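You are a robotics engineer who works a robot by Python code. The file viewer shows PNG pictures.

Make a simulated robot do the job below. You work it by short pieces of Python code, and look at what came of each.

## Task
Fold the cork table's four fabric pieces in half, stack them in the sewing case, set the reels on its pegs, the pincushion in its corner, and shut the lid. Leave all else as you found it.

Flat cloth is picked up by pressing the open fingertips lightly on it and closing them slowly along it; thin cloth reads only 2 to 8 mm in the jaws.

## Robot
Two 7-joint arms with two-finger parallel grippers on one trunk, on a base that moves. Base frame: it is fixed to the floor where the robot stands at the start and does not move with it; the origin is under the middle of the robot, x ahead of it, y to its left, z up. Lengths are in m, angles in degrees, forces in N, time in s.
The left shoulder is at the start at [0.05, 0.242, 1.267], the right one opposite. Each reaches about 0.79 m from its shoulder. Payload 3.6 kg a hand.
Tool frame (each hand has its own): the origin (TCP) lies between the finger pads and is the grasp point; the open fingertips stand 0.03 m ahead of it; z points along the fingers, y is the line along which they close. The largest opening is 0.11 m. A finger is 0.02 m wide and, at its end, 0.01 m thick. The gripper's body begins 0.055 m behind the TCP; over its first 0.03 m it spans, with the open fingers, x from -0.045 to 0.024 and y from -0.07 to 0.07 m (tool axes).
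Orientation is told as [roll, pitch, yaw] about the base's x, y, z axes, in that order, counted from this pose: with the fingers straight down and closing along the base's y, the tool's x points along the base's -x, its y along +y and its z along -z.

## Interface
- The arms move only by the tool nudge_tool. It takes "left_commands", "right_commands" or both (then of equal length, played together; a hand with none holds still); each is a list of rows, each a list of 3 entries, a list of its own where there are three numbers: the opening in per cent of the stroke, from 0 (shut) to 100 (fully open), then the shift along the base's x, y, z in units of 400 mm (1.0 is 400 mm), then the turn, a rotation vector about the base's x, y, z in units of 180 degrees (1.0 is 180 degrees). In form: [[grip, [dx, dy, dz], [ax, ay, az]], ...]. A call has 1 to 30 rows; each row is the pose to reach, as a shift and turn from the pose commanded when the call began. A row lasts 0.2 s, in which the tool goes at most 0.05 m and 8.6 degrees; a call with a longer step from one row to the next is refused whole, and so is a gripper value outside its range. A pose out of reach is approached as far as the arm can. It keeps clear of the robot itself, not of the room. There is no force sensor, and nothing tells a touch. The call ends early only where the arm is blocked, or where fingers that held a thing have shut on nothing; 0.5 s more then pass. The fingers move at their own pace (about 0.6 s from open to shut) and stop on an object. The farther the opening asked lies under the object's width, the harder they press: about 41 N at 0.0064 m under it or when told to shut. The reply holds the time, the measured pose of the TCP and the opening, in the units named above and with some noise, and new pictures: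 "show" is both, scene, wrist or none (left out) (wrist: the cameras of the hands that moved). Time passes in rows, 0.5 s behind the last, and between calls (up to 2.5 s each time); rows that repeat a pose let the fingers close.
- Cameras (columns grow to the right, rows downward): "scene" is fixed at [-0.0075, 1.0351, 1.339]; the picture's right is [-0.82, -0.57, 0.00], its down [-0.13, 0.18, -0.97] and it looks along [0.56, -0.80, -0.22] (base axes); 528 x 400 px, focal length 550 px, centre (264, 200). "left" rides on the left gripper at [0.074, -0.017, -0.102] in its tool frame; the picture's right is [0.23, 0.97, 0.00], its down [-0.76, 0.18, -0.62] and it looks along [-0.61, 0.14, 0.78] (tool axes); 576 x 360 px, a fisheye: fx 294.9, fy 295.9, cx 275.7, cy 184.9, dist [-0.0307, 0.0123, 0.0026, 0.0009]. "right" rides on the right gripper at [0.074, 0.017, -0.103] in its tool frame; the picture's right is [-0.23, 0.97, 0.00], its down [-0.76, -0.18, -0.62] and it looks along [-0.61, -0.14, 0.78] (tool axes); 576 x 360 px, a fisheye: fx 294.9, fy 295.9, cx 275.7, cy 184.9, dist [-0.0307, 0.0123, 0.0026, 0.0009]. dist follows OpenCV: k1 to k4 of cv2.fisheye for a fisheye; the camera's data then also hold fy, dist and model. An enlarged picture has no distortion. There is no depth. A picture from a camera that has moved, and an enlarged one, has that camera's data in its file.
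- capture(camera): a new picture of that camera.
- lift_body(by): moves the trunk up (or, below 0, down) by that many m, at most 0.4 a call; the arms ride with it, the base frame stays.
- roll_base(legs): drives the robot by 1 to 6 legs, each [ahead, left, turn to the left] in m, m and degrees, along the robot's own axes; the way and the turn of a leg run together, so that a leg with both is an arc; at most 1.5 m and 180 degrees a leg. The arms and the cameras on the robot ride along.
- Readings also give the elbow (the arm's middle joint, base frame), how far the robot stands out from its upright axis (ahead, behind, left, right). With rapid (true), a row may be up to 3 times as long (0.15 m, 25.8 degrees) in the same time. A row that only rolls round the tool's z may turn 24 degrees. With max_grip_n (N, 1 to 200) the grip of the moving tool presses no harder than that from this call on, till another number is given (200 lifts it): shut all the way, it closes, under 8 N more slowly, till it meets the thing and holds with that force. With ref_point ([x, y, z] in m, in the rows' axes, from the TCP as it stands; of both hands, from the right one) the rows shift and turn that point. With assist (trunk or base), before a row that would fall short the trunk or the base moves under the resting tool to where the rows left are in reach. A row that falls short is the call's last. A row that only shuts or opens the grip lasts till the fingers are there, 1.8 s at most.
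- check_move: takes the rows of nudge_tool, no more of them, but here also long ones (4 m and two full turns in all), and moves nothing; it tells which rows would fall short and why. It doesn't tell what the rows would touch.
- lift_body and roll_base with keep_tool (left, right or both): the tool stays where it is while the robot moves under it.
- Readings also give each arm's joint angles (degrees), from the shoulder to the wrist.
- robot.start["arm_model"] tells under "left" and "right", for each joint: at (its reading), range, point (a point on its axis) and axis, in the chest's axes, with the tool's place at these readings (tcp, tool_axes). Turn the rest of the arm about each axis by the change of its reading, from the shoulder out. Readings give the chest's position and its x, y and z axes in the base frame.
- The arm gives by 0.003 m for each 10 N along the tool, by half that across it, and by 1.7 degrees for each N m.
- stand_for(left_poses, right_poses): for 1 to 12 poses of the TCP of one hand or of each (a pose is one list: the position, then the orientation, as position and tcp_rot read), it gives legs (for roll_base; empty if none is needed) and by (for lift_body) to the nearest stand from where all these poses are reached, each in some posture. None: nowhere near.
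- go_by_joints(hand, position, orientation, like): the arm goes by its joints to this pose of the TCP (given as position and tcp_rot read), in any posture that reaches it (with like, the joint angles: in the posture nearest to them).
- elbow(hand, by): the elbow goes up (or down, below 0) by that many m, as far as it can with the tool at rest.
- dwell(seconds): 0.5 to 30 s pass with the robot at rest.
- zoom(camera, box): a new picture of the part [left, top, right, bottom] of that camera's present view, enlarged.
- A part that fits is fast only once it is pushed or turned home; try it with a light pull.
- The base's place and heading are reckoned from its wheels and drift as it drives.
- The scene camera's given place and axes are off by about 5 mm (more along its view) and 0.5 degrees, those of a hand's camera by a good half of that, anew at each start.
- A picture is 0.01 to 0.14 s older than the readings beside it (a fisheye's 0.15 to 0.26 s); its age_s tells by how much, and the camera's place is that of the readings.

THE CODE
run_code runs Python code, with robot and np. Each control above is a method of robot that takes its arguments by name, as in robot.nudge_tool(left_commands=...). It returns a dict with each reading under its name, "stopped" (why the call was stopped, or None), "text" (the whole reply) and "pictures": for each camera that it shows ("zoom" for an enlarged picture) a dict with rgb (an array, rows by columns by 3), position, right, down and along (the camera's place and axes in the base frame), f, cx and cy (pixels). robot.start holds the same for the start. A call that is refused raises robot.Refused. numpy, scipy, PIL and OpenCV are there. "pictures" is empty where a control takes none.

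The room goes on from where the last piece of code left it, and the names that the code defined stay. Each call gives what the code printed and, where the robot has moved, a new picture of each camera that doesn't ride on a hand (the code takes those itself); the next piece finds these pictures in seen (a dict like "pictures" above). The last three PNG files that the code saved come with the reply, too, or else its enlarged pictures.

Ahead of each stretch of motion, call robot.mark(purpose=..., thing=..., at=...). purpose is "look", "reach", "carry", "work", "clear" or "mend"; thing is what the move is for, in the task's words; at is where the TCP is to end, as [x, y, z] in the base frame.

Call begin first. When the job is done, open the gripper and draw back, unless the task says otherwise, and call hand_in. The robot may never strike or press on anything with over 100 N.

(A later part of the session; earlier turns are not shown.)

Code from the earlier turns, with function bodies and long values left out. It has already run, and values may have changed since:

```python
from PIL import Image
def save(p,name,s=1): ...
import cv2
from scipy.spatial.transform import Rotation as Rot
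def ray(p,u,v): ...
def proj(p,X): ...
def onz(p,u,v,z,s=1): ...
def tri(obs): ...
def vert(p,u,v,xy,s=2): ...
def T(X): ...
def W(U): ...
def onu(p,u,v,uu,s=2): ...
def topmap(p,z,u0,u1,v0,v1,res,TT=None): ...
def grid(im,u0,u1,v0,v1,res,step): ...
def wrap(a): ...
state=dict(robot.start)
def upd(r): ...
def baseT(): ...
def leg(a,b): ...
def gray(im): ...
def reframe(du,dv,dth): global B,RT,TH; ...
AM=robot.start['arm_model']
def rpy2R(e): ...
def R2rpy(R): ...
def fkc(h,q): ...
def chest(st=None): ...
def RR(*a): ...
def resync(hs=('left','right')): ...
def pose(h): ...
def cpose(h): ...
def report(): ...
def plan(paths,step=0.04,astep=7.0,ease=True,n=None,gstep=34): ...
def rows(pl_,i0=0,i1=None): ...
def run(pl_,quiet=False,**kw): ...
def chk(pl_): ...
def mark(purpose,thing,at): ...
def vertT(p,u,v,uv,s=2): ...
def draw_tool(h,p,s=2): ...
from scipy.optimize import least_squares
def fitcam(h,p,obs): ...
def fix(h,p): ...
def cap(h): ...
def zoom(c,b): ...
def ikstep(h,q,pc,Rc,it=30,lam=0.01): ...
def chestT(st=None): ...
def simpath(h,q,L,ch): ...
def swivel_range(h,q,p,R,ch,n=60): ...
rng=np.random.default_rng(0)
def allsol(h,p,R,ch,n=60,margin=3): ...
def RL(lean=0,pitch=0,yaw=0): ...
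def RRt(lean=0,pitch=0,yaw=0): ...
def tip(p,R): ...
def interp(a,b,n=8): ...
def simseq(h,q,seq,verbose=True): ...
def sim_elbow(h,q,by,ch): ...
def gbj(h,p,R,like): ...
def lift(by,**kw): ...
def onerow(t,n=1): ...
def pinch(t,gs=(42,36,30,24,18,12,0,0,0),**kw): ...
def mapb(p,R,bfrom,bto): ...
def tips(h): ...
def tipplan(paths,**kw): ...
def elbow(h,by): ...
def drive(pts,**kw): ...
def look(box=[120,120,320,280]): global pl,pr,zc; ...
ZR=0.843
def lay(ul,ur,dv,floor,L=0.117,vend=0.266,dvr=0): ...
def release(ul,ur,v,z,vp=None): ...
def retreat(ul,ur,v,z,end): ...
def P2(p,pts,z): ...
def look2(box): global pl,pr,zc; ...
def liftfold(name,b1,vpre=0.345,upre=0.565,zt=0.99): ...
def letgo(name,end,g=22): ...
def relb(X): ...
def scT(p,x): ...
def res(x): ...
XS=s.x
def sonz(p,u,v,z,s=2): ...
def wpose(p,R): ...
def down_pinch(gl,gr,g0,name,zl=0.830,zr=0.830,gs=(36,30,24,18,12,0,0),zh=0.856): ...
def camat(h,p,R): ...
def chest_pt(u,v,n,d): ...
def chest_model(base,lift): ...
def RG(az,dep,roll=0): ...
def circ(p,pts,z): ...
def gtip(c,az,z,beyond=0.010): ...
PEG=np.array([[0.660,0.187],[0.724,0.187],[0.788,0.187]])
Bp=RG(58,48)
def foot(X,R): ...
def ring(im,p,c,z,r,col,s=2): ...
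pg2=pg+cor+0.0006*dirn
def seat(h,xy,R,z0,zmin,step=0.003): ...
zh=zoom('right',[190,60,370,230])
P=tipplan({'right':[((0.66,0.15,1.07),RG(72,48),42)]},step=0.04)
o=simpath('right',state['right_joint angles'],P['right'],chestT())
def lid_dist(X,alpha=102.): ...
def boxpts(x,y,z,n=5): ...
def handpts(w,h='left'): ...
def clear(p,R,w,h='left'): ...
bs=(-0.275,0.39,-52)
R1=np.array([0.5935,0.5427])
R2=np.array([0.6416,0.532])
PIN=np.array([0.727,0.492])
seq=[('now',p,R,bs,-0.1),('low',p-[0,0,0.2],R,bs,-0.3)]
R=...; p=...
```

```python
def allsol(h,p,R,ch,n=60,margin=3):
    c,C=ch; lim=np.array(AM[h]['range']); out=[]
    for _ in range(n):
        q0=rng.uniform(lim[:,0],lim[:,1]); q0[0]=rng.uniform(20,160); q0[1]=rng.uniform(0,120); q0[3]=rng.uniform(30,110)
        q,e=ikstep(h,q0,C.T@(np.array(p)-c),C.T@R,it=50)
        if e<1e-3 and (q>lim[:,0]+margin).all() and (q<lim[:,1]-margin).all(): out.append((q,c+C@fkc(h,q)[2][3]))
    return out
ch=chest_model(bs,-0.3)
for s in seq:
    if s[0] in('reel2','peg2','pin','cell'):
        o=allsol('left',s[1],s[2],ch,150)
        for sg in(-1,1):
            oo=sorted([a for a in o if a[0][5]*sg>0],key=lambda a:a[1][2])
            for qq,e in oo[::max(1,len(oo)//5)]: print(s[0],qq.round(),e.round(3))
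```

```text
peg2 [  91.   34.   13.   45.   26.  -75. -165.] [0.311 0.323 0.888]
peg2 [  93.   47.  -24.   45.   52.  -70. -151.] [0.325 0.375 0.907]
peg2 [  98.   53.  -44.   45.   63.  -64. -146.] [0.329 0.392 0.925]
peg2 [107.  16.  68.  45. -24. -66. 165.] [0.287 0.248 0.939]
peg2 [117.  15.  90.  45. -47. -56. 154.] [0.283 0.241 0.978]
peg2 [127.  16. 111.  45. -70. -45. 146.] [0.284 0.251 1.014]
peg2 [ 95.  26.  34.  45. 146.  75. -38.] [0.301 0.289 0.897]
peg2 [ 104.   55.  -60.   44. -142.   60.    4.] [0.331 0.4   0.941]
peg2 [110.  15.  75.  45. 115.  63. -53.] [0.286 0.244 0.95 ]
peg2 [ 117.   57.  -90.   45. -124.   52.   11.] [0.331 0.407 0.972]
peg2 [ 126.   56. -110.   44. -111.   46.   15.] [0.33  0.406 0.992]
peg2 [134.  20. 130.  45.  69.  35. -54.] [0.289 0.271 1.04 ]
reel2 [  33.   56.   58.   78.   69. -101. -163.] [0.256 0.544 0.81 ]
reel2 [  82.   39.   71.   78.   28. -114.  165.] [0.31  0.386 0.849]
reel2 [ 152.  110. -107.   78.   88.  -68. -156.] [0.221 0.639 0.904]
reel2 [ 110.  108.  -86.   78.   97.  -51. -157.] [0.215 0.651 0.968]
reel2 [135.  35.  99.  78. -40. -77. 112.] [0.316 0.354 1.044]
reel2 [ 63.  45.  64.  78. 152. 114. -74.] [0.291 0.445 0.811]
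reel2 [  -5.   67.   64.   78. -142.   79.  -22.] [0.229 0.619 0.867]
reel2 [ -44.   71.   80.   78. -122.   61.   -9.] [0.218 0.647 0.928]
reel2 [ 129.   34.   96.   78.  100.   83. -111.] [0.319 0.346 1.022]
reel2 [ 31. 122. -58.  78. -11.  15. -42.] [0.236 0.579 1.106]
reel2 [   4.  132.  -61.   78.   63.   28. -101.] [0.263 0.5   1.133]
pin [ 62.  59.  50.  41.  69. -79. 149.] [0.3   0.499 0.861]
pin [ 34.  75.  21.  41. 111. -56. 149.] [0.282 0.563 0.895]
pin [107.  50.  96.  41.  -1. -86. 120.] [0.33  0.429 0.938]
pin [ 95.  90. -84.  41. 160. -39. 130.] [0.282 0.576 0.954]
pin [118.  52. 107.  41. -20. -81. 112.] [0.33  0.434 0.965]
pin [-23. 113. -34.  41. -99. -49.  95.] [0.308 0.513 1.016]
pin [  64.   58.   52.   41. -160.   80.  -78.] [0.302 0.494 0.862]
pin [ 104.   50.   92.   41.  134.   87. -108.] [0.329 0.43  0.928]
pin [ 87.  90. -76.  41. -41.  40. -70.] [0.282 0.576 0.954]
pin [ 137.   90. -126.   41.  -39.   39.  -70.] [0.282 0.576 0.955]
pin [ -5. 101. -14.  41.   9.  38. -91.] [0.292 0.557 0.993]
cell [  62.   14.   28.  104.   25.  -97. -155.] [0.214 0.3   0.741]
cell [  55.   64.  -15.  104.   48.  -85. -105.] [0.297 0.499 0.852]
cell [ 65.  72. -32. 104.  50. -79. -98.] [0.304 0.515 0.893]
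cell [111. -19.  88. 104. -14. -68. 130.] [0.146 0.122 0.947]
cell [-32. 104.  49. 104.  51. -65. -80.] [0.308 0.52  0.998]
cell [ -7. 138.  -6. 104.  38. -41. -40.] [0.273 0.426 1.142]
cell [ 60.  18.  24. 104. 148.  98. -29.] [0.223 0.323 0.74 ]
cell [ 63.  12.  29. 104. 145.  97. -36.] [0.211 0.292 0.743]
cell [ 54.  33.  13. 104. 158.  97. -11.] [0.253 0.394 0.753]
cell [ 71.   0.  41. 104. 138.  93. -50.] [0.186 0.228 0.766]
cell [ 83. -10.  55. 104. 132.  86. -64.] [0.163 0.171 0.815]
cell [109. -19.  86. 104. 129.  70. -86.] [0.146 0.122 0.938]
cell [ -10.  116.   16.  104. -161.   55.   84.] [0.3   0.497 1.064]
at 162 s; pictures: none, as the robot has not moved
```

```python
R=RG(-5,38); pre=np.array([0.42,0.50,1.10])
q=simseq('left',[100,105,-85,110,-120,60,30],[('pre',pre,R,bs,-0.1),('low',pre-[0,0,0.2],R,bs,-0.3)]+seq[2:])
mark('reach','reel',(0.42,0.50,1.10))
drive([(-0.12,-0.45,57),(-0.43,-0.12,12),(-0.42,0.22,-30),(-0.36,0.38,-52)])
pl=cap('left'); pr=cap('right'); save(pl,'l.png',2); save(pr,'r.png',2)
```

```text
left pre err 0.000 [  94.  119.  -76.  129. -151.   81.   41.] elbow [0.111 0.752 1.185] max u 0.111
left low err 0.000 [ 107.  139.  -75.  136. -139.   69.   37.] elbow [0.065 0.715 0.994] max u 0.108
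left reel1 err 0.000 [ 110.  119.  -88.   97. -127.   48.   21.] elbow [0.167 0.683 0.971] max u 0.167
left pass err 0.000 [ 105.  129.  -70.  132. -138.   73.   35.] elbow [0.119 0.702 0.997] max u 0.158
left peg2 err 0.000 [ 106.   56.  -64.   44. -139.   59.    5.] elbow [0.331 0.402 0.946] max u 0.331
left pass err 0.000 [ 104.  128.  -68.  130. -135.   74.   33.] elbow [0.123 0.7   1.003] max u 0.325
left reel2 err 0.000 [ 107.  109.  -84.   78. -108.   50.   -3.] elbow [0.215 0.651 0.972] max u 0.215
left pass err 0.000 [ 103.  128.  -67.  130. -135.   74.   34.] elbow [0.122 0.7   1.005] max u 0.199
left peg1 err 0.000 [  99.   64.  -59.   69. -151.   76.   16.] elbow [0.328 0.45  0.935] max u 0.328
left pass err 0.000 [  97.  134.  -72.  136. -148.   59.   53.] elbow [0.097 0.703 1.027] max u 0.318
left pin err 0.000 [ 112.   90. -100.   41.  -40.   39.  -70.] elbow [0.282 0.576 0.955] max u 0.282
left pass err 0.000 [  97.  142.  -77.  133. -143.   45.   51.] elbow [0.053 0.711 1.032] max u 0.246
left cell err 0.031 [ 100.   79.  -76.  104. -164.   73.   51.] elbow [0.309 0.524 0.947] max u 0.309
[[-0.1796, 0.3091, -13.4], [-0.0704, 0.4593, -45.0], [-0.0443, 0.3451, -42.0], [-0.0601, 0.1611, -22.0]] stopped None {} base [ -0.3492   0.3661 -52.2   ]
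left p [0.2843 0.1139 1.0989] rpy [ -0.3  50.1 162.1] err [0. 0. 0.] w 0.0595 elbow [0.202 0.44  1.18 ] q [103.2, 55.4, -84.1, 109.9, 83.6, -116.5, -57.2]
right p [-0.1103 -0.2844  1.0909] rpy [  0.1  42.  129.1] err [0. 0. 0.] w 0.0462 elbow [-0.431 -0.137  1.079] q [77.9, 28.2, -43.1, 91.0, 75.4, -112.6, -106.6]
at 171 s; pictures: scene, l.png, r.png
```

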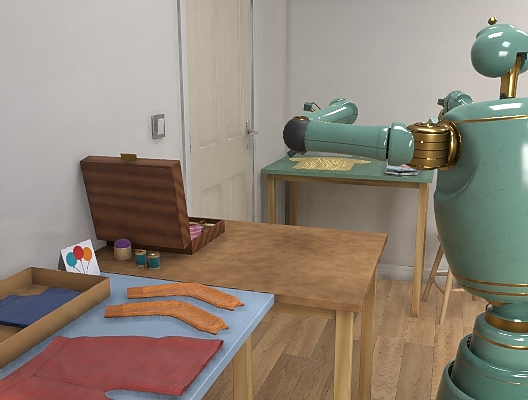

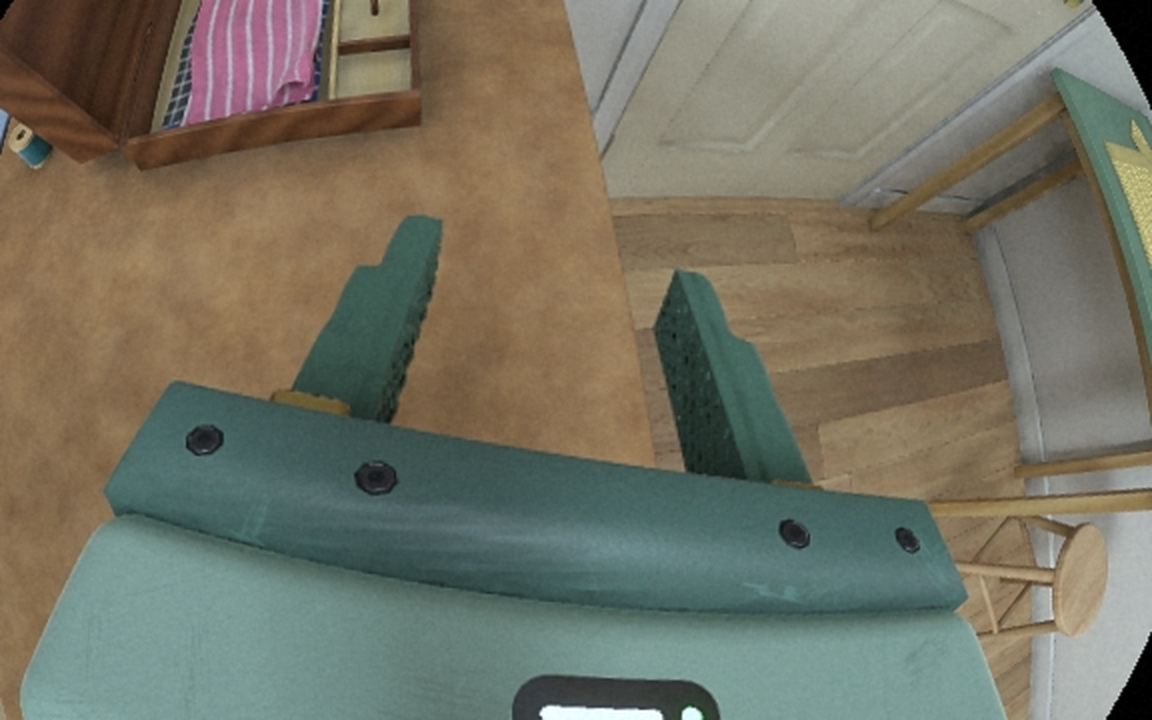

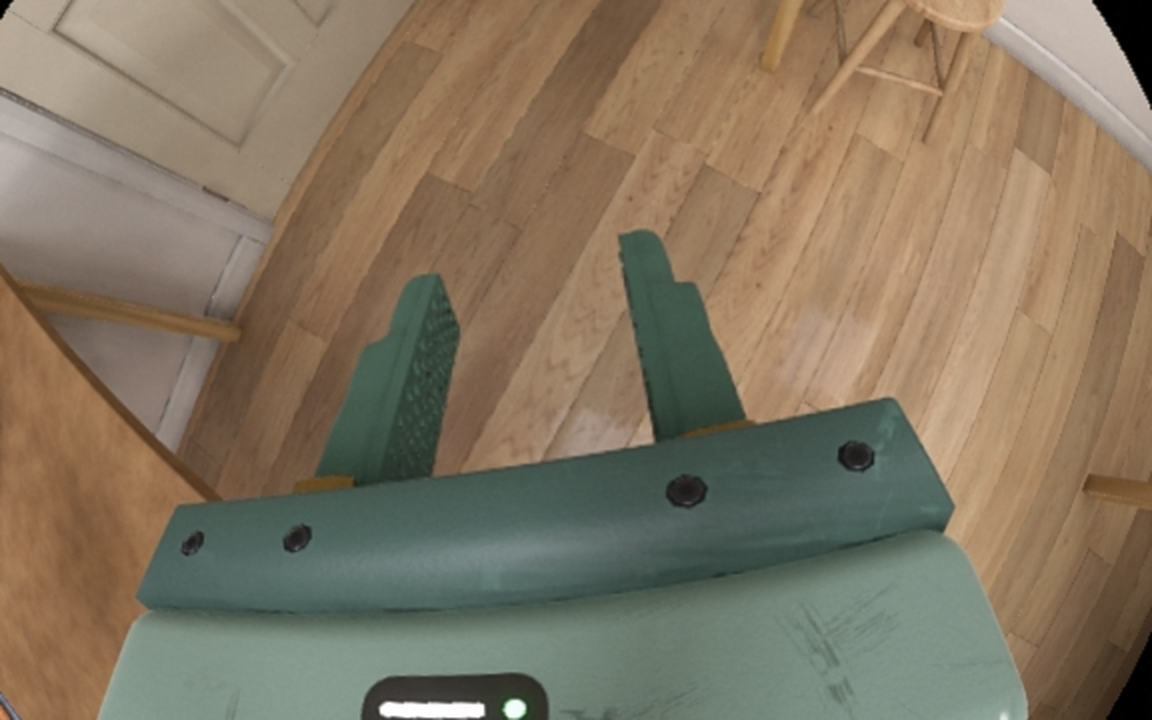

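```python
def refit(obs,apply=True):
    "obs: (measured uv in the current frame, true uv with nan for free)"
    def f(x):
        Q=Rot.from_euler('z',-x[2],degrees=True).as_matrix()[:2,:2]
        r=np.concatenate([Q@(m-x[:2])-np.array(t) for m,t in obs]); return r[~np.isnan(r)]
    s=least_squares(f,np.zeros(3)); print('fit',s.x,(s.fun*1000).round(1))
    if apply: reframe(*s.x); print('base',baseT())
nan=np.nan
obs=list(zip(P2(pl,[(420,125),(142,170),(565,0),(610,200),(652,465)],0.8),[(0.543,0.150),(0.543,0.407),(nan,0),(nan,0),(nan,0)]))+list(zip(P2(pl,[(421,91),(120,148)],ZR),[(0.543,0.150),(0.543,0.407)]))
print(obs); refit(obs)
s2=robot.capture(camera='scene')['pictures']['scene']; q=scT(s2,XS); c,C=chestT()
print('scene check: left elbow',proj(q,T(state['left_elbow'])),'shoulder',proj(q,c+C@[0.0194,0.2417,0]))
```

```text
[(array([0.5477, 0.1334]), (0.543, 0.15)), (array([0.5508, 0.3916]), (0.543, 0.407)), (array([ 0.7004, -0.0184]), (nan, 0)), (array([ 0.462, -0.016]), (nan, 0)), (array([ 0.2464, -0.0096]), (nan, 0)), (array([0.5516, 0.1315]), (0.543, 0.15)), (array([0.5491, 0.393 ]), (0.543, 0.407))]
fit [ 0.0034 -0.0091 -0.7167] [-0.5 -0.7 -0.6  0.5 -0.6 -1.1  2.6  3.4 -2.5 -2.3  1.9]
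base [ -0.3572   0.3707 -51.4833]
scene check: left elbow [301.5868 134.8702] shoulder [425.9335 146.0429]
at 171 s; pictures: none, as the robot has not moved
```

```python
zq=zoom('scene',[330,150,528,400]); save(zq,'z.png',2); q=scT(zq,XS)
im=cv2.resize(zq['rgb'],None,fx=2,fy=2,interpolation=cv2.INTER_CUBIC)
for u in (0,-0.1,-0.15,-0.2):
    a=(proj(q,(u,0.40,0.5))*2).round().astype(int); b=(proj(q,(u,0.40,1.1))*2).round().astype(int); cv2.line(im,tuple(a),tuple(b),(255,255,0),1); cv2.putText(im,str(u),tuple(b),0,0.5,(255,255,0),1)
for z in (0.6,0.7,0.8,0.9,1.0):
    a=(proj(q,(0,0.40,z))*2).round().astype(int); b=(proj(q,(-0.25,0.40,z))*2).round().astype(int); cv2.line(im,tuple(a),tuple(b),(0,255,255),1); cv2.putText(im,str(z),tuple(a),0,0.5,(0,255,255),1)
Image.fromarray(im).save('z.png')
```

```text
at 171 s; pictures: z.png
```

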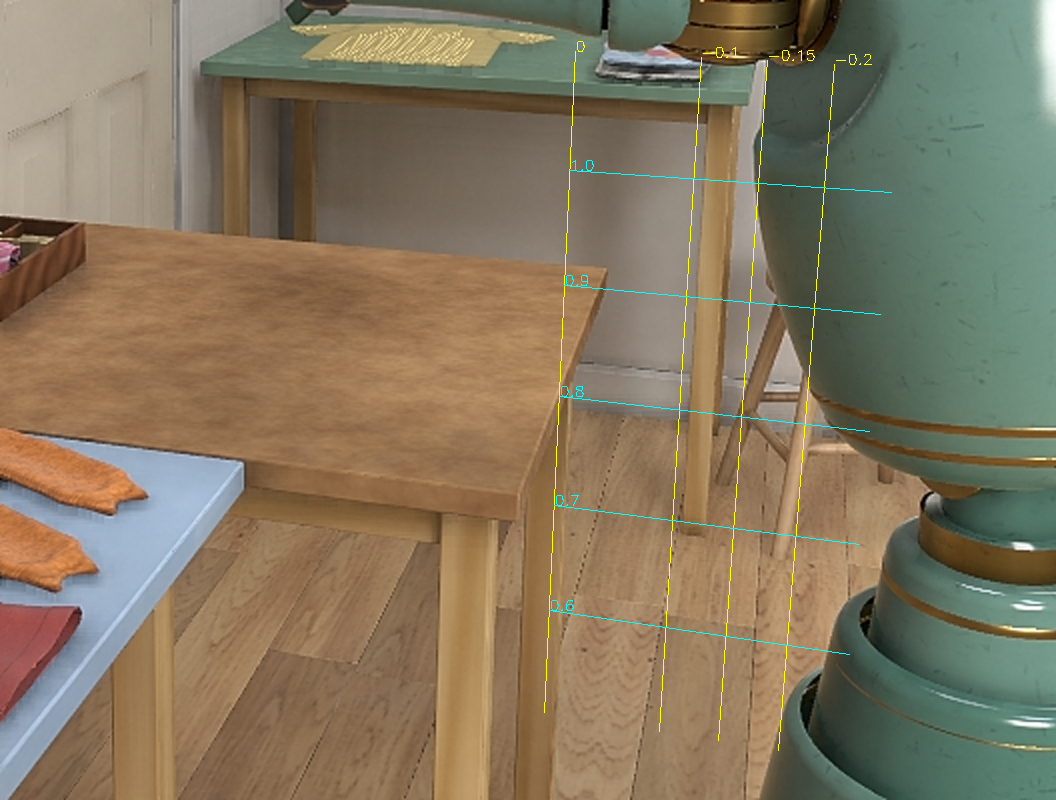

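```python
bs=(-0.278,0.39,-52); R=RG(-8,38); pre=np.array([0.465,0.53,1.105])
q1=simseq('left',[100,105,-85,110,-120,60,30],[('pre',pre,R,bs,-0.1)])
p1,Rr=mapb(pre,R,bs,baseT()); q0=np.array(state['left_joint angles']); c,C=chestT()
for t in np.linspace(0,1,9):
    p,Rt,P_,A_=fkc('left',q0+(q1-q0)*t); print((c+C@(p+0.03*Rt[:,2])).round(3),(c+C@P_[3]).round(3))
mark('reach','reel',pre)
gbj('left',p1,Rr,q1)
drive([bs]); pl=cap('left'); save(pl,'l.png',2)
```

```text
left pre err 0.000 [  97.  118.  -78.  116. -141.   71.   30.] elbow [0.112 0.751 1.178] max u 0.112
[0.3  0.12 1.08] [0.193 0.45  1.181]
[0.358 0.118 1.142] [0.191 0.493 1.176]
[0.384 0.129 1.221] [0.184 0.535 1.173]
[0.37  0.146 1.282] [0.171 0.576 1.171]
[0.336 0.161 1.292] [0.152 0.615 1.17 ]
[0.317 0.185 1.245] [0.128 0.651 1.17 ]
[0.336 0.243 1.168] [0.099 0.683 1.171]
[0.379 0.355 1.104] [0.066 0.711 1.174]
[0.407 0.511 1.086] [0.03  0.734 1.178]
stopped None {}
left p [0.3847 0.5176 1.105 ] rpy [  0.1  51.9 172.4] err [0.2 0.2 0. ] w 0.0595 elbow [0.027 0.736 1.19 ] q [91.5, 119.2, -74.7, 115.8, -139.5, 68.6, 32.0]
right p [-0.1098 -0.2755  1.0918] rpy [  0.1  42.1 129.9] err [0.3 1.3 0.9] w 0.0462 elbow [-0.433 -0.133  1.08 ] q [77.8, 28.2, -43.1, 91.0, 75.4, -112.5, -106.7]
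[[0.0339, 0.0741, -0.52]] stopped None {} base [ -0.2812   0.3904 -51.9833]
left p [0.4627 0.5301 1.1054] rpy [  0.   51.9 172. ] err [0. 0. 0.] w 0.0595 elbow [0.107 0.75  1.19 ] q [91.5, 119.2, -74.7, 115.8, -139.5, 68.5, 32.0]
right p [-0.0365 -0.2598  1.092 ] rpy [  0.1  42.1 129.5] err [0. 0. 0.] w 0.0462 elbow [-0.358 -0.115  1.08 ] q [77.8, 28.2, -43.1, 91.0, 75.4, -112.6, -106.7]
at 178 s; pictures: scene, l.png
```

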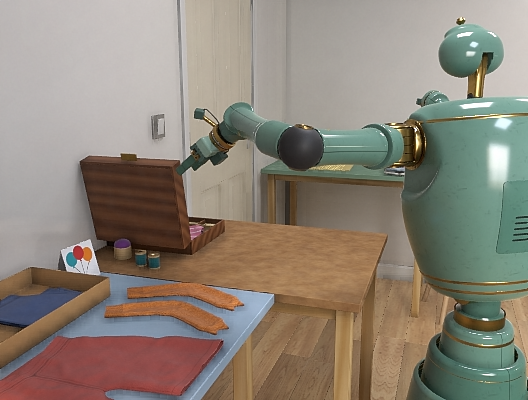

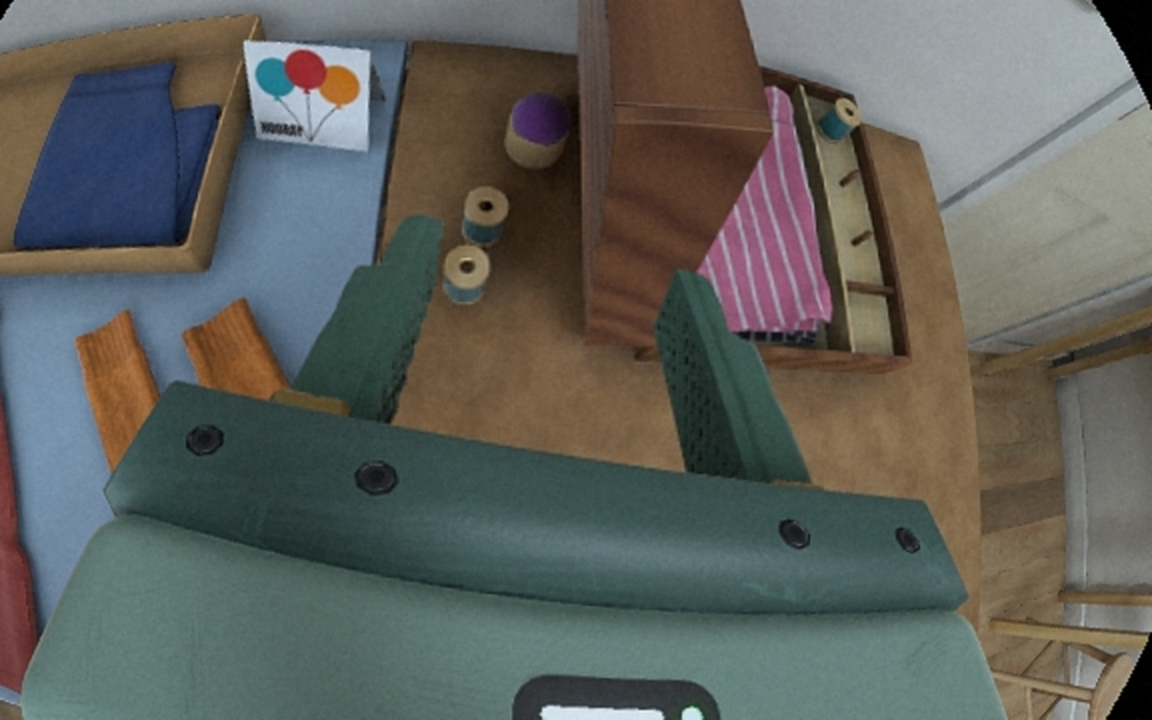

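```python
plA=pl; zA=zoom('left',[200,30,330,190]); save(zA,'za.png',2); zB=zoom('left',[370,30,480,200]); save(zB,'zb.png',2)
print('reels',P2(pl,[(467,267),(486,206)],0.839),'case FL',P2(pl,[(910,357)],ZR),'BL bottom',P2(pl,[(637,361)],0.8))
q=simseq('left',state['left_joint angles'],[('pre',*pose('left'),baseT(),-0.1),('low',pose('left')[0]-[0,0,0.2],pose('left')[1],baseT(),-0.3)])
q=simseq('right',state['right_joint angles'],[('pre',*pose('right'),baseT(),-0.1),('low',pose('right')[0]-[0,0,0.2],pose('right')[1],baseT(),-0.3)])
mark('reach','reel',pose('left')[0]-[0,0,0.2]); lift(-0.2)
pl=cap('left'); save(pl,'l.png',2)
```

```text
reels [[0.5891 0.5433]
 [0.6391 0.5321]] case FL [[0.5431 0.1521]] BL bottom [[0.5366 0.4075]]
left pre err 0.000 [  91.  119.  -75.  116. -140.   69.   32.] elbow [0.108 0.751 1.191] max u 0.108
left low err 0.000 [ 103.  136.  -75.  122. -128.   58.   28.] elbow [0.075 0.711 1.007] max u 0.105
right pre err 0.000 [  78.   28.  -43.   91.   75. -112. -107.] elbow [-0.359 -0.115  1.08 ] max u -0.359
right low err 0.000 [  87.   36.  -40.  114.   89. -129.  -87.] elbow [-0.348 -0.186  0.86 ] max u -0.348
stopped None {}
left p [0.4633 0.531  0.9059] rpy [  0.3  51.9 172.2] err [0. 0. 0.] w 0.0595 elbow [0.068 0.697 1.072] q [86.0, 139.8, -71.8, 122.0, -121.4, 42.3, 39.4]
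right p [-0.037  -0.2597  0.8934] rpy [  0.3  42.1 129.6] err [0. 0. 0.] w 0.0462 elbow [-0.376 -0.196  0.908] q [97.4, 42.4, -55.0, 113.0, 88.6, -115.8, -87.2]
chest [-0.1917  0.2757  0.9687] pitch 23.747077386339953 base [ -0.2813   0.3904 -51.9833] [-0.081, 0.682]
at 181 s; pictures: scene, za.png, zb.png, l.png
```

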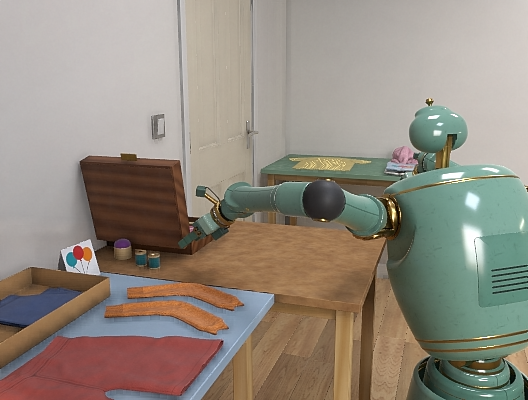

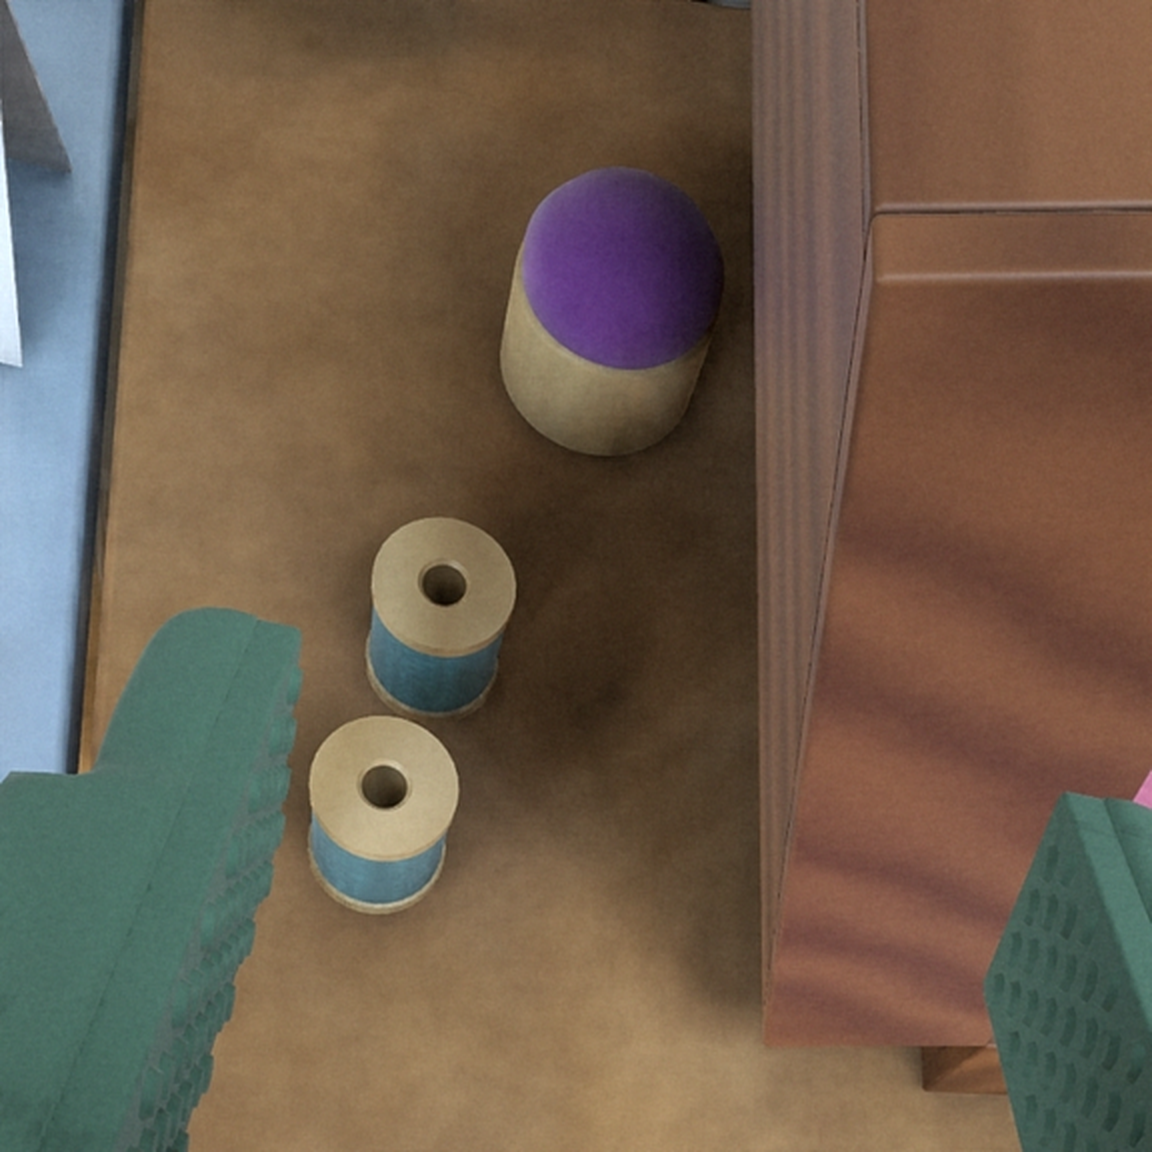

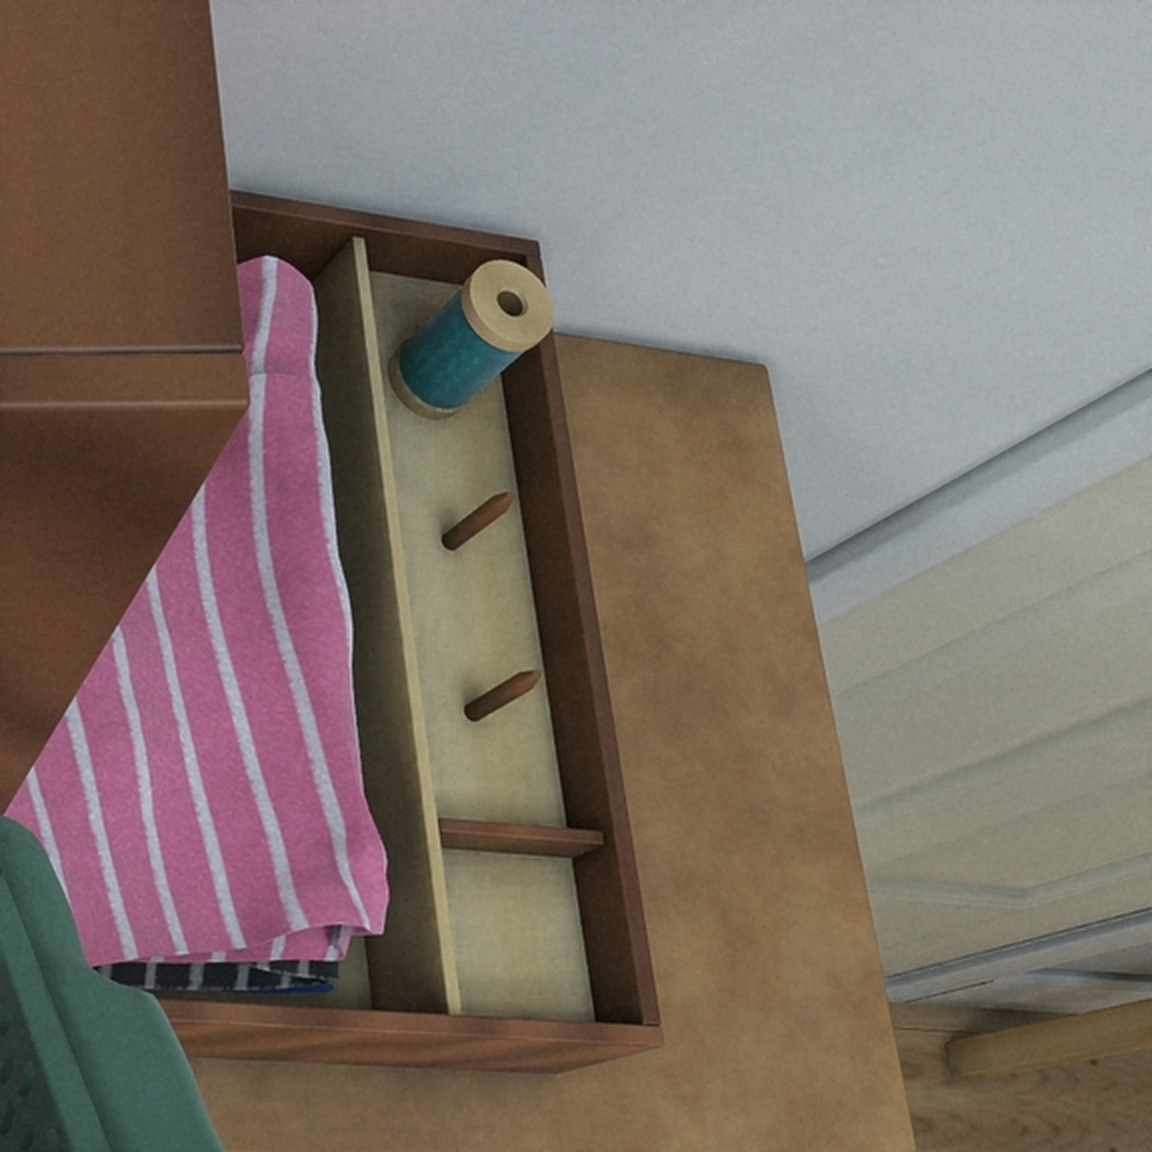

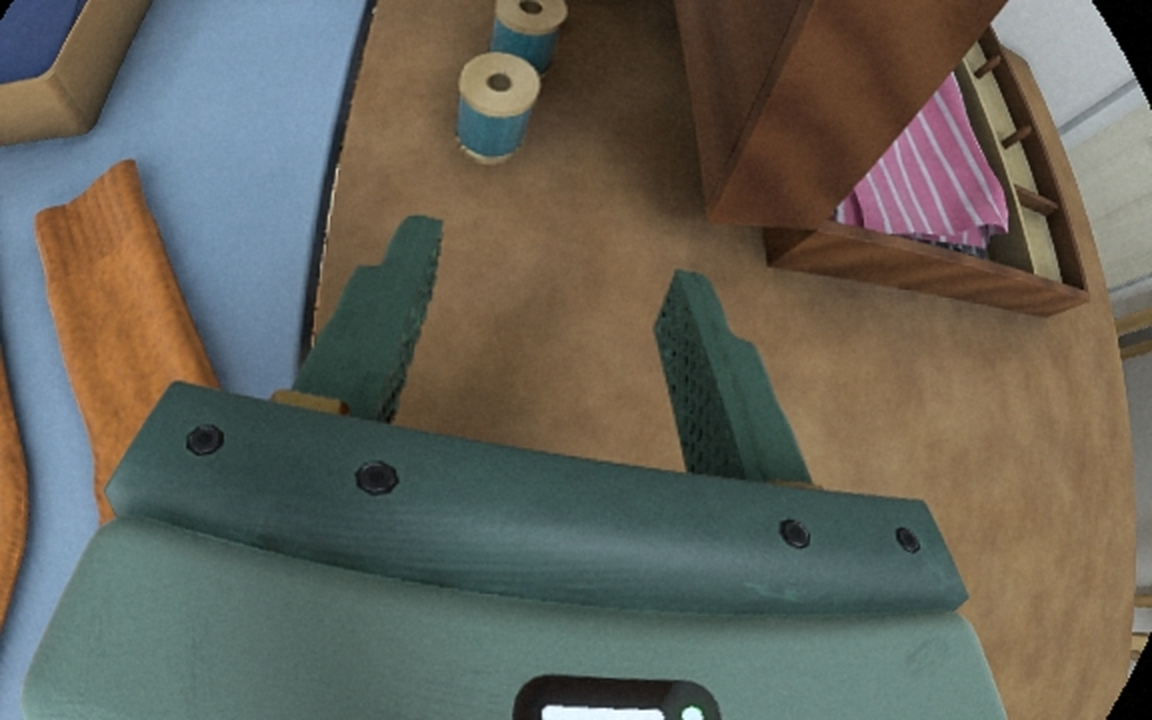

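```python
for n,o in dict(r1=[(zA,384,785,2),(pl,498,81,2)],r2=[(zA,443,582,2),(pl,531,6,2)],lidbot=[(zA,766,1044,2),(pl,707,221,2)],caseBL=[(zA,924,1091,2),(pl,768,266,2)],FL=[(zB,662,1045,2),(pl,1088,301,2)],
  p1=[(zB,539,674,2),(pl,1031,128,2)],p2=[(zB,512,495,2),(pl,1001,56,2)],p1b=[(zB,472,713,2),(pl,1007,145,2)],p2b=[(zB,450,542,2),(pl,979,74,2)],sock=[(plA,245,299,2),(pl,134,160,2)]).items():
    X,e=tri(o); print(n,T(X),e)
print('pin',circ(zA,[(501,360),(520,410),(560,443),(610,456),(660,440),(690,400)],0.8),circ(zA,[(523,280),(545,330),(590,360),(640,370),(690,352),(715,315)],0.8355))
print('lid bottom edge',P2(zA,[(766,1044),(758,500),(752,10)],0.833),'card',P2(plA,[(366,151),(255,140),(384,101)],0.8))
zl=zoom('left',[200,0,330,100]); save(zl,'z.png',2)
```

```text
r1 [0.5879 0.5426 0.8427] [0.0004, 0.0004]
r2 [0.6372 0.5308 0.8426] [0.0009, 0.0009]
lidbot [0.5354 0.4572 0.8379] [0.0002, 0.0002]
caseBL [0.5344 0.4103 0.8059] [0.0003, 0.0003]
FL [0.537  0.1465 0.8394] [0.0004, 0.0004]
p1 [0.655  0.1862 0.8542] [0.0009, 0.0009]
p2 [0.7184 0.1889 0.8566] [0.0007, 0.0007]
p1b [0.6514 0.1922 0.8315] [0.0012, 0.0012]
p2b [0.7159 0.1925 0.8321] [0.0007, 0.0007]
sock [0.5703 0.7143 0.809 ] [0.0011, 0.0011]
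pin (array([0.7256, 0.491 ]), np.float64(0.05037136029133965)) (array([0.725 , 0.4908]), np.float64(0.04799022837704569))
lid bottom edge [[0.5369 0.4562]
 [0.6717 0.4568]
 [0.8106 0.4571]] card [[0.709  0.6357]
 [0.7215 0.741 ]
 [0.7648 0.6279]]
at 181 s; pictures: z.png
```

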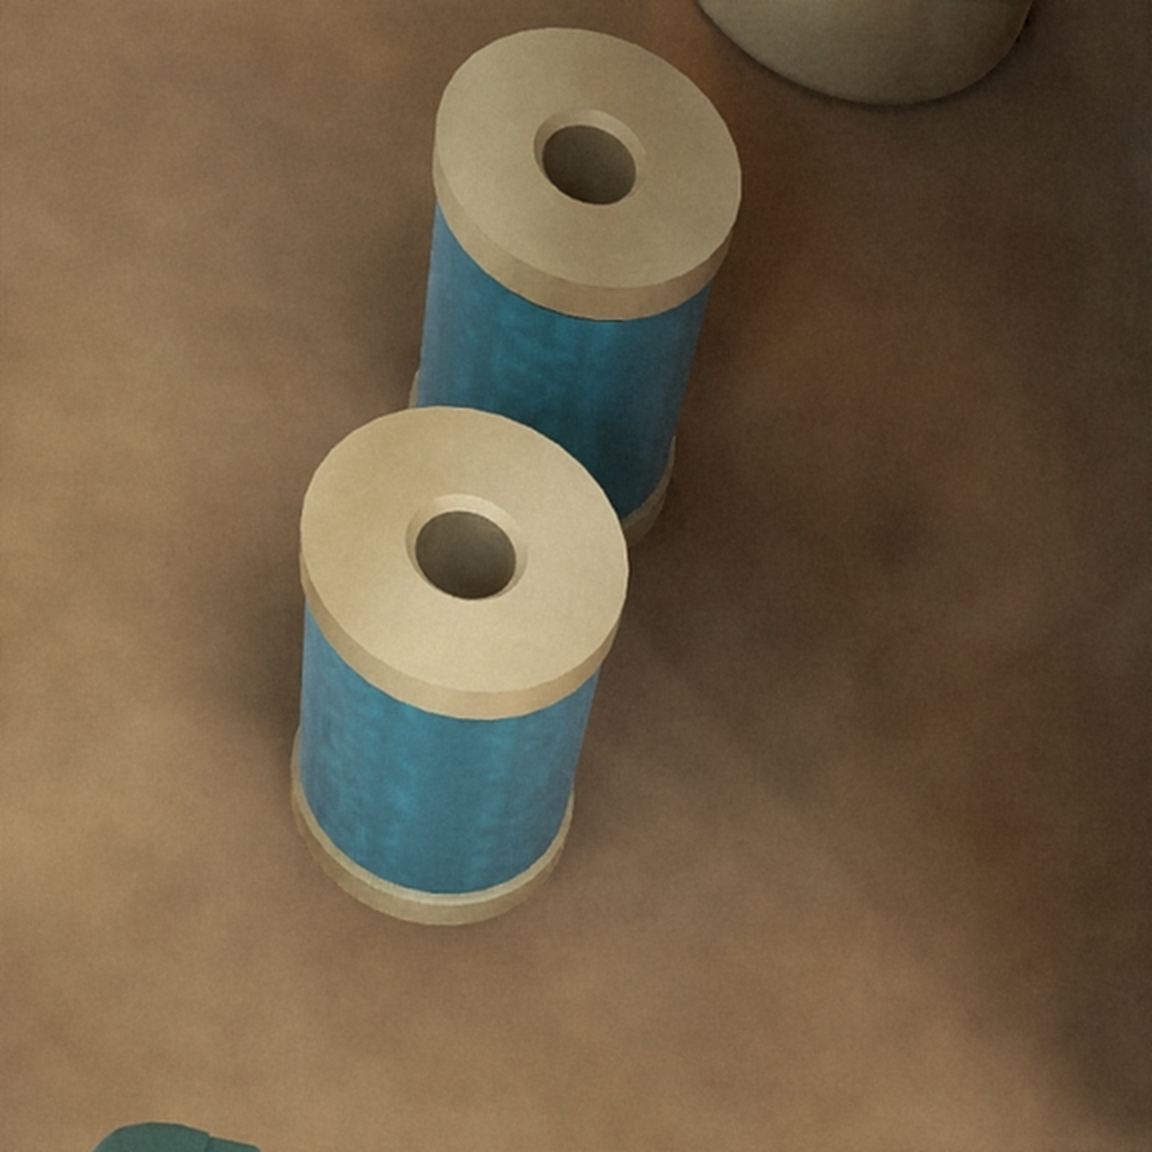

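```python
top=[(301,530),(345,443),(440,406),(560,446),(628,570),(590,657),(490,692),(370,652)]
for z in (0.839,0.8425): print(z,circ(zl,top,z))
print(circ(zl,[(293,800),(330,880),(440,925),(540,885),(573,820)],0.803))
c1_,d1=circ(zl,top,0.841); ZTL=0.802
A=RG(-8,40); g=gtip(c1_,-8,ZTL+0.027); print(g,clear(tip(g,A),A,0.055))
P=tipplan({'left':[(g-0.04*A[:,2]+[0,0,0.004],A,50),(g,A,50)]},step=0.025)
if chk(P):
    mark('reach','reel',tip(g,A)); run(P)
    zl=zoom('left',[190,60,370,230]); save(zl,'z.png',2)
```

```text
0.839 (array([0.5911, 0.5407]), np.float64(0.03262650204250787))
0.8425 (array([0.5881, 0.5409]), np.float64(0.03201739381538073))
(array([0.5879, 0.5414]), np.float64(0.03222687543349716))
[0.5993 0.5394 0.829 ] {'fing': (0.0364, 0.0213), 'rail': (0.0188, 0.066), 'block': (0.0687, 0.0562), 'cam': (0.052, 0.1593), 'wrist': (0.0643, 0.0977)}
7 rows: every row is in reach
left p [0.5769 0.5419 0.8478] rpy [ -0.1  50.1 172.1] err [ 0.4 -0.7 -0.5] w 0.0564 elbow [0.171 0.668 1.036] q [81.4, 119.5, -75.0, 95.0, -115.5, 35.6, 31.1]
right p [-0.0364 -0.2599  0.892 ] rpy [  0.3  42.  129.6] err [ 0.6 -0.2 -1.4] w 0.0462 elbow [-0.376 -0.196  0.907] q [97.3, 42.4, -55.0, 112.9, 88.6, -115.7, -87.3]
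at 182 s; pictures: scene, z.png
```

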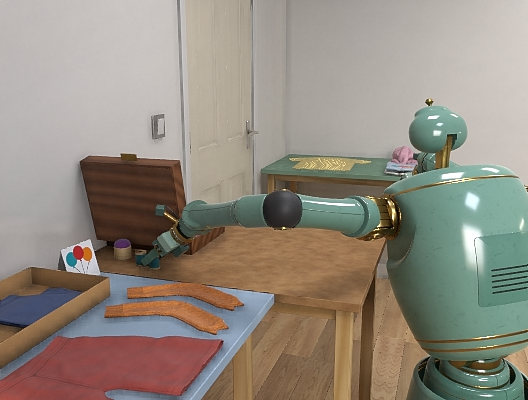

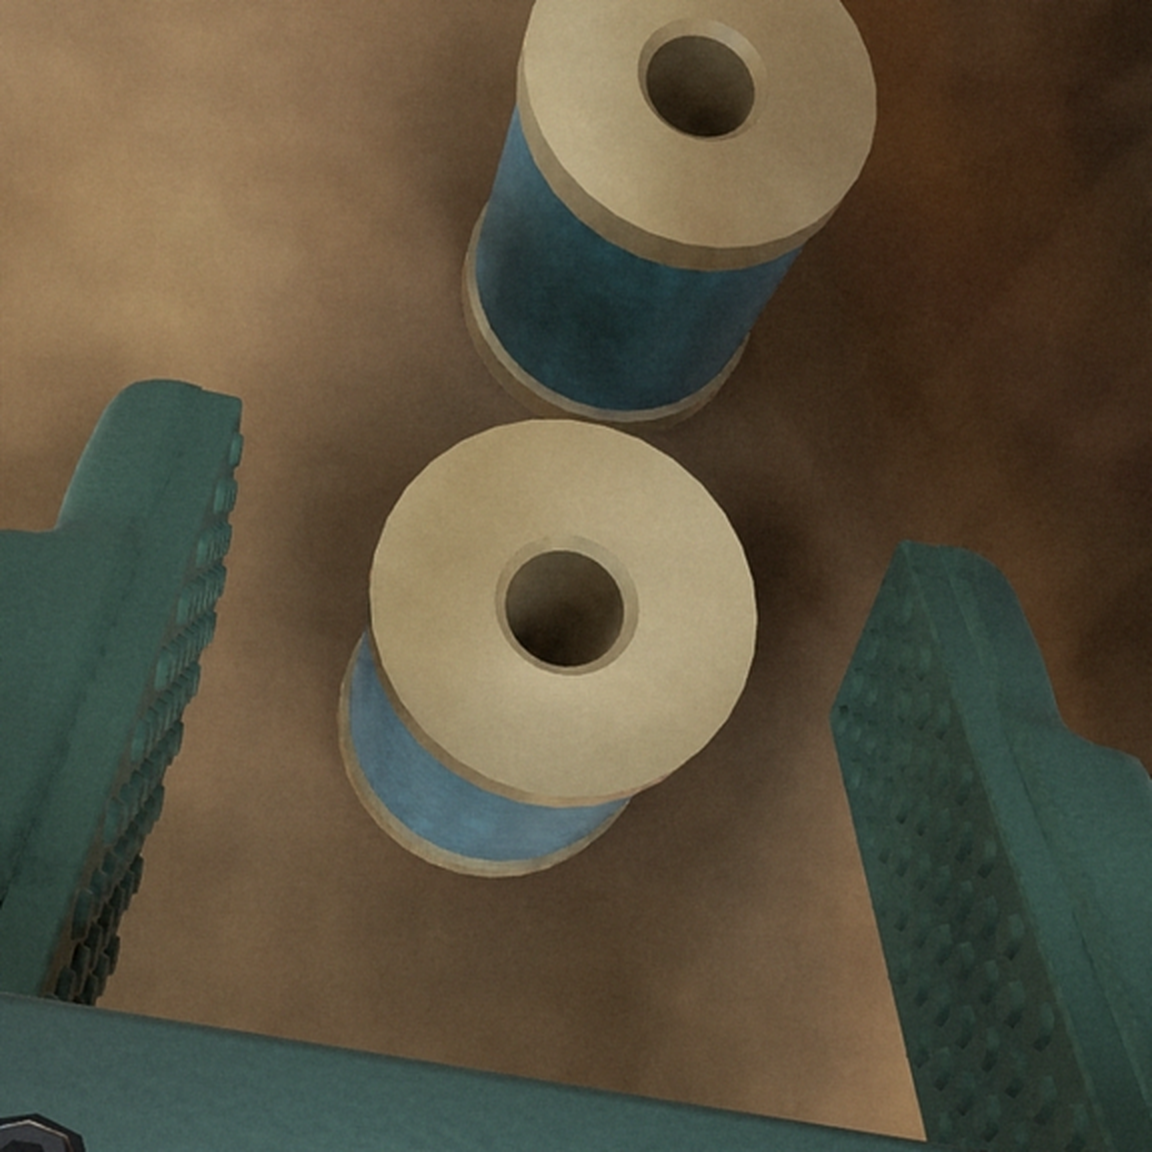

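```python
run({'left':[(tip(g,A),A,0)]*2},max_grip_n=15)
zl=zoom('left',[190,60,370,230]); save(zl,'za.png',2)
def reel_in_hand(p_,h,z):
    "find the top face of the held reel by its pale disc"
    return None
```

```text
left p [0.576  0.5418 0.8474] rpy [  0.   50.2 172.1] err [-0.5 -0.9 -0.9] w 0.0309 elbow [0.17  0.668 1.036] q [81.5, 119.6, -75.2, 95.2, -115.8, 35.3, 31.7]
right p [-0.0367 -0.26    0.8918] rpy [  0.3  42.  129.6] err [ 0.2 -0.3 -1.6] w 0.0462 elbow [-0.376 -0.196  0.907] q [97.3, 42.3, -55.0, 112.9, 88.5, -115.7, -87.3]
at 185 s; pictures: scene, za.png
```

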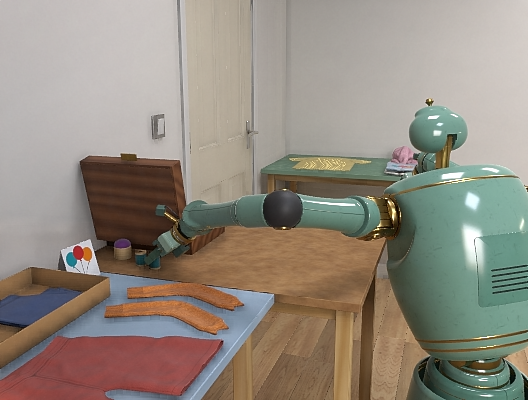

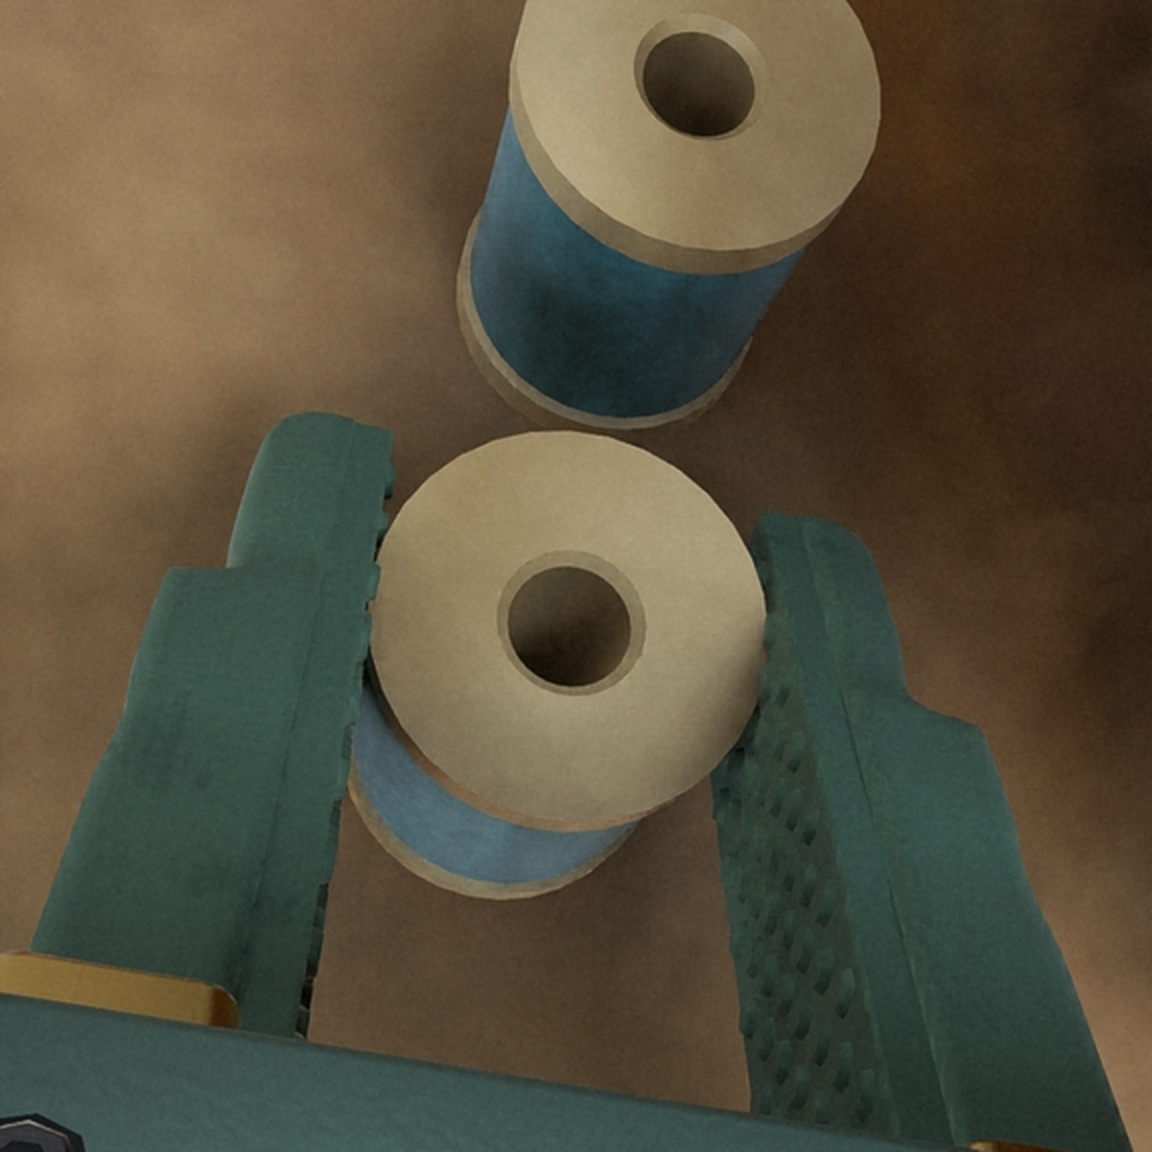

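```python
top=[(370,620),(425,485),(565,430),(710,492),(767,630),(715,762),(575,822),(425,760)]
for z in (0.839,0.841,0.843): print(z,circ(zl,top,z))
for z in (0.800,0.802,0.804): print(z,circ(zl,[(350,795),(400,865),(500,898),(590,872),(635,828)],z))
def held_from(h,p_,top,dia=0.0318,H=0.039):
    zs_=np.arange(0.80,1.0,0.0005); p,R=pose(h); zs_=zs_[(zs_>p[2]-0.03)&(zs_<p[2]+0.02)]
    z=min(zs_,key=lambda z:abs(circ(p_,top,z)[1]-dia)); c=circ(p_,top,z)[0]; print('top',c,z); return R.T@(np.array([*c,z-H])-p)
held=held_from('left',zl,top); print(held)
f0=pose('left')[0]+pose('left')[1]@held
def RH(az): return Rot.from_euler('z',az-(-8),degrees=True).as_matrix()@A
def dirv(az): return np.array([np.cos(np.radians(az)),np.sin(np.radians(az))])
pg=np.array([0.719,0.188]); azp=-18
P=plan({'left':[(foot((f0[0]-0.025,f0[1]+0.002,0.835),A),A,0),(foot((0.485,0.51,0.868),A),A,0),(foot((0.485,0.38,0.885),RH(-14)),RH(-14),0),(foot((0.58,0.25,0.885),RH(azp)),RH(azp),0),(foot((*(pg-0.026*dirv(azp)),0.868),RH(azp)),RH(azp),0)]},step=0.035)
P['left']+=P['left'][-1:]
print([min(v[0] for v in clear(p,R,0.032).values()) for p,R,g in P['left']])
o=simpath('left',state['left_joint angles'],P['left'],chestT()); print(np.array([a[0] for a in o]).round()[::3],o[-1])
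if chk(P):
    mark('carry','reel',P['left'][-1][0]); run(P); pl=cap('left'); save(pl,'l.png',2); zl=zoom('left',[190,30,370,210]); save(zl,'z.png',2)
```

```text
0.839 (array([0.5896, 0.539 ]), np.float64(0.033204019501492765))
0.841 (array([0.5889, 0.5393]), np.float64(0.032693648125935566))
0.843 (array([0.5882, 0.5397]), np.float64(0.032183276750422714))
0.8 (array([0.5895, 0.5391]), np.float64(0.03346398015661067))
0.802 (array([0.589 , 0.5394]), np.float64(0.033068230917535905))
0.804 (array([0.5885, 0.5397]), np.float64(0.03267248167832506))
top [0.5877 0.54  ] 0.8444999999999951
[-0.0246  0.0002  0.0359]
[0.0202, 0.0341, 0.039, 0.0439, 0.0441, 0.0391, 0.0353, 0.0353, 0.0491, 0.068, 0.0776, 0.0869, 0.0971, 0.1108, 0.1224, 0.1345, 0.1416, 0.1447, 0.1447]
[[  81.  122.  -73.   97. -114.   37.   30.]
 [  82.  136.  -69.  119. -119.   44.   39.]
 [  76.  129.  -55.  123. -126.   54.   46.]
 [  61.  114.  -35.  120. -134.   68.   48.]
 [   9.  106.   17.   99. -135.   68.   41.]
 [ -21.  121.   31.   70. -112.   49.   37.]
 [ -33.  127.   37.   52.  -99.   45.   25.]] (array([-33.2767, 126.9223,  37.4944,  52.2651, -99.087 ,  45.2451,  25.4325]), np.float64(4.832911145536465e-05), array([0.3097, 0.4125, 1.0511]))
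19 rows: every row is in reach
left p [0.6832 0.1992 0.9096] rpy [ -0.2  50.1 162. ] err [-0.  -0.6 -0.3] w 0.0309 elbow [0.31  0.413 1.053] q [-32.6, 127.1, 36.3, 52.9, -99.2, 44.9, 26.6]
right p [-0.0359 -0.2595  0.8917] rpy [  0.3  42.  129.6] err [ 1.   0.2 -1.7] w 0.0462 elbow [-0.375 -0.197  0.907] q [97.3, 42.2, -55.0, 112.9, 88.5, -115.8, -87.2]
at 190 s; pictures: scene, l.png, z.png
```

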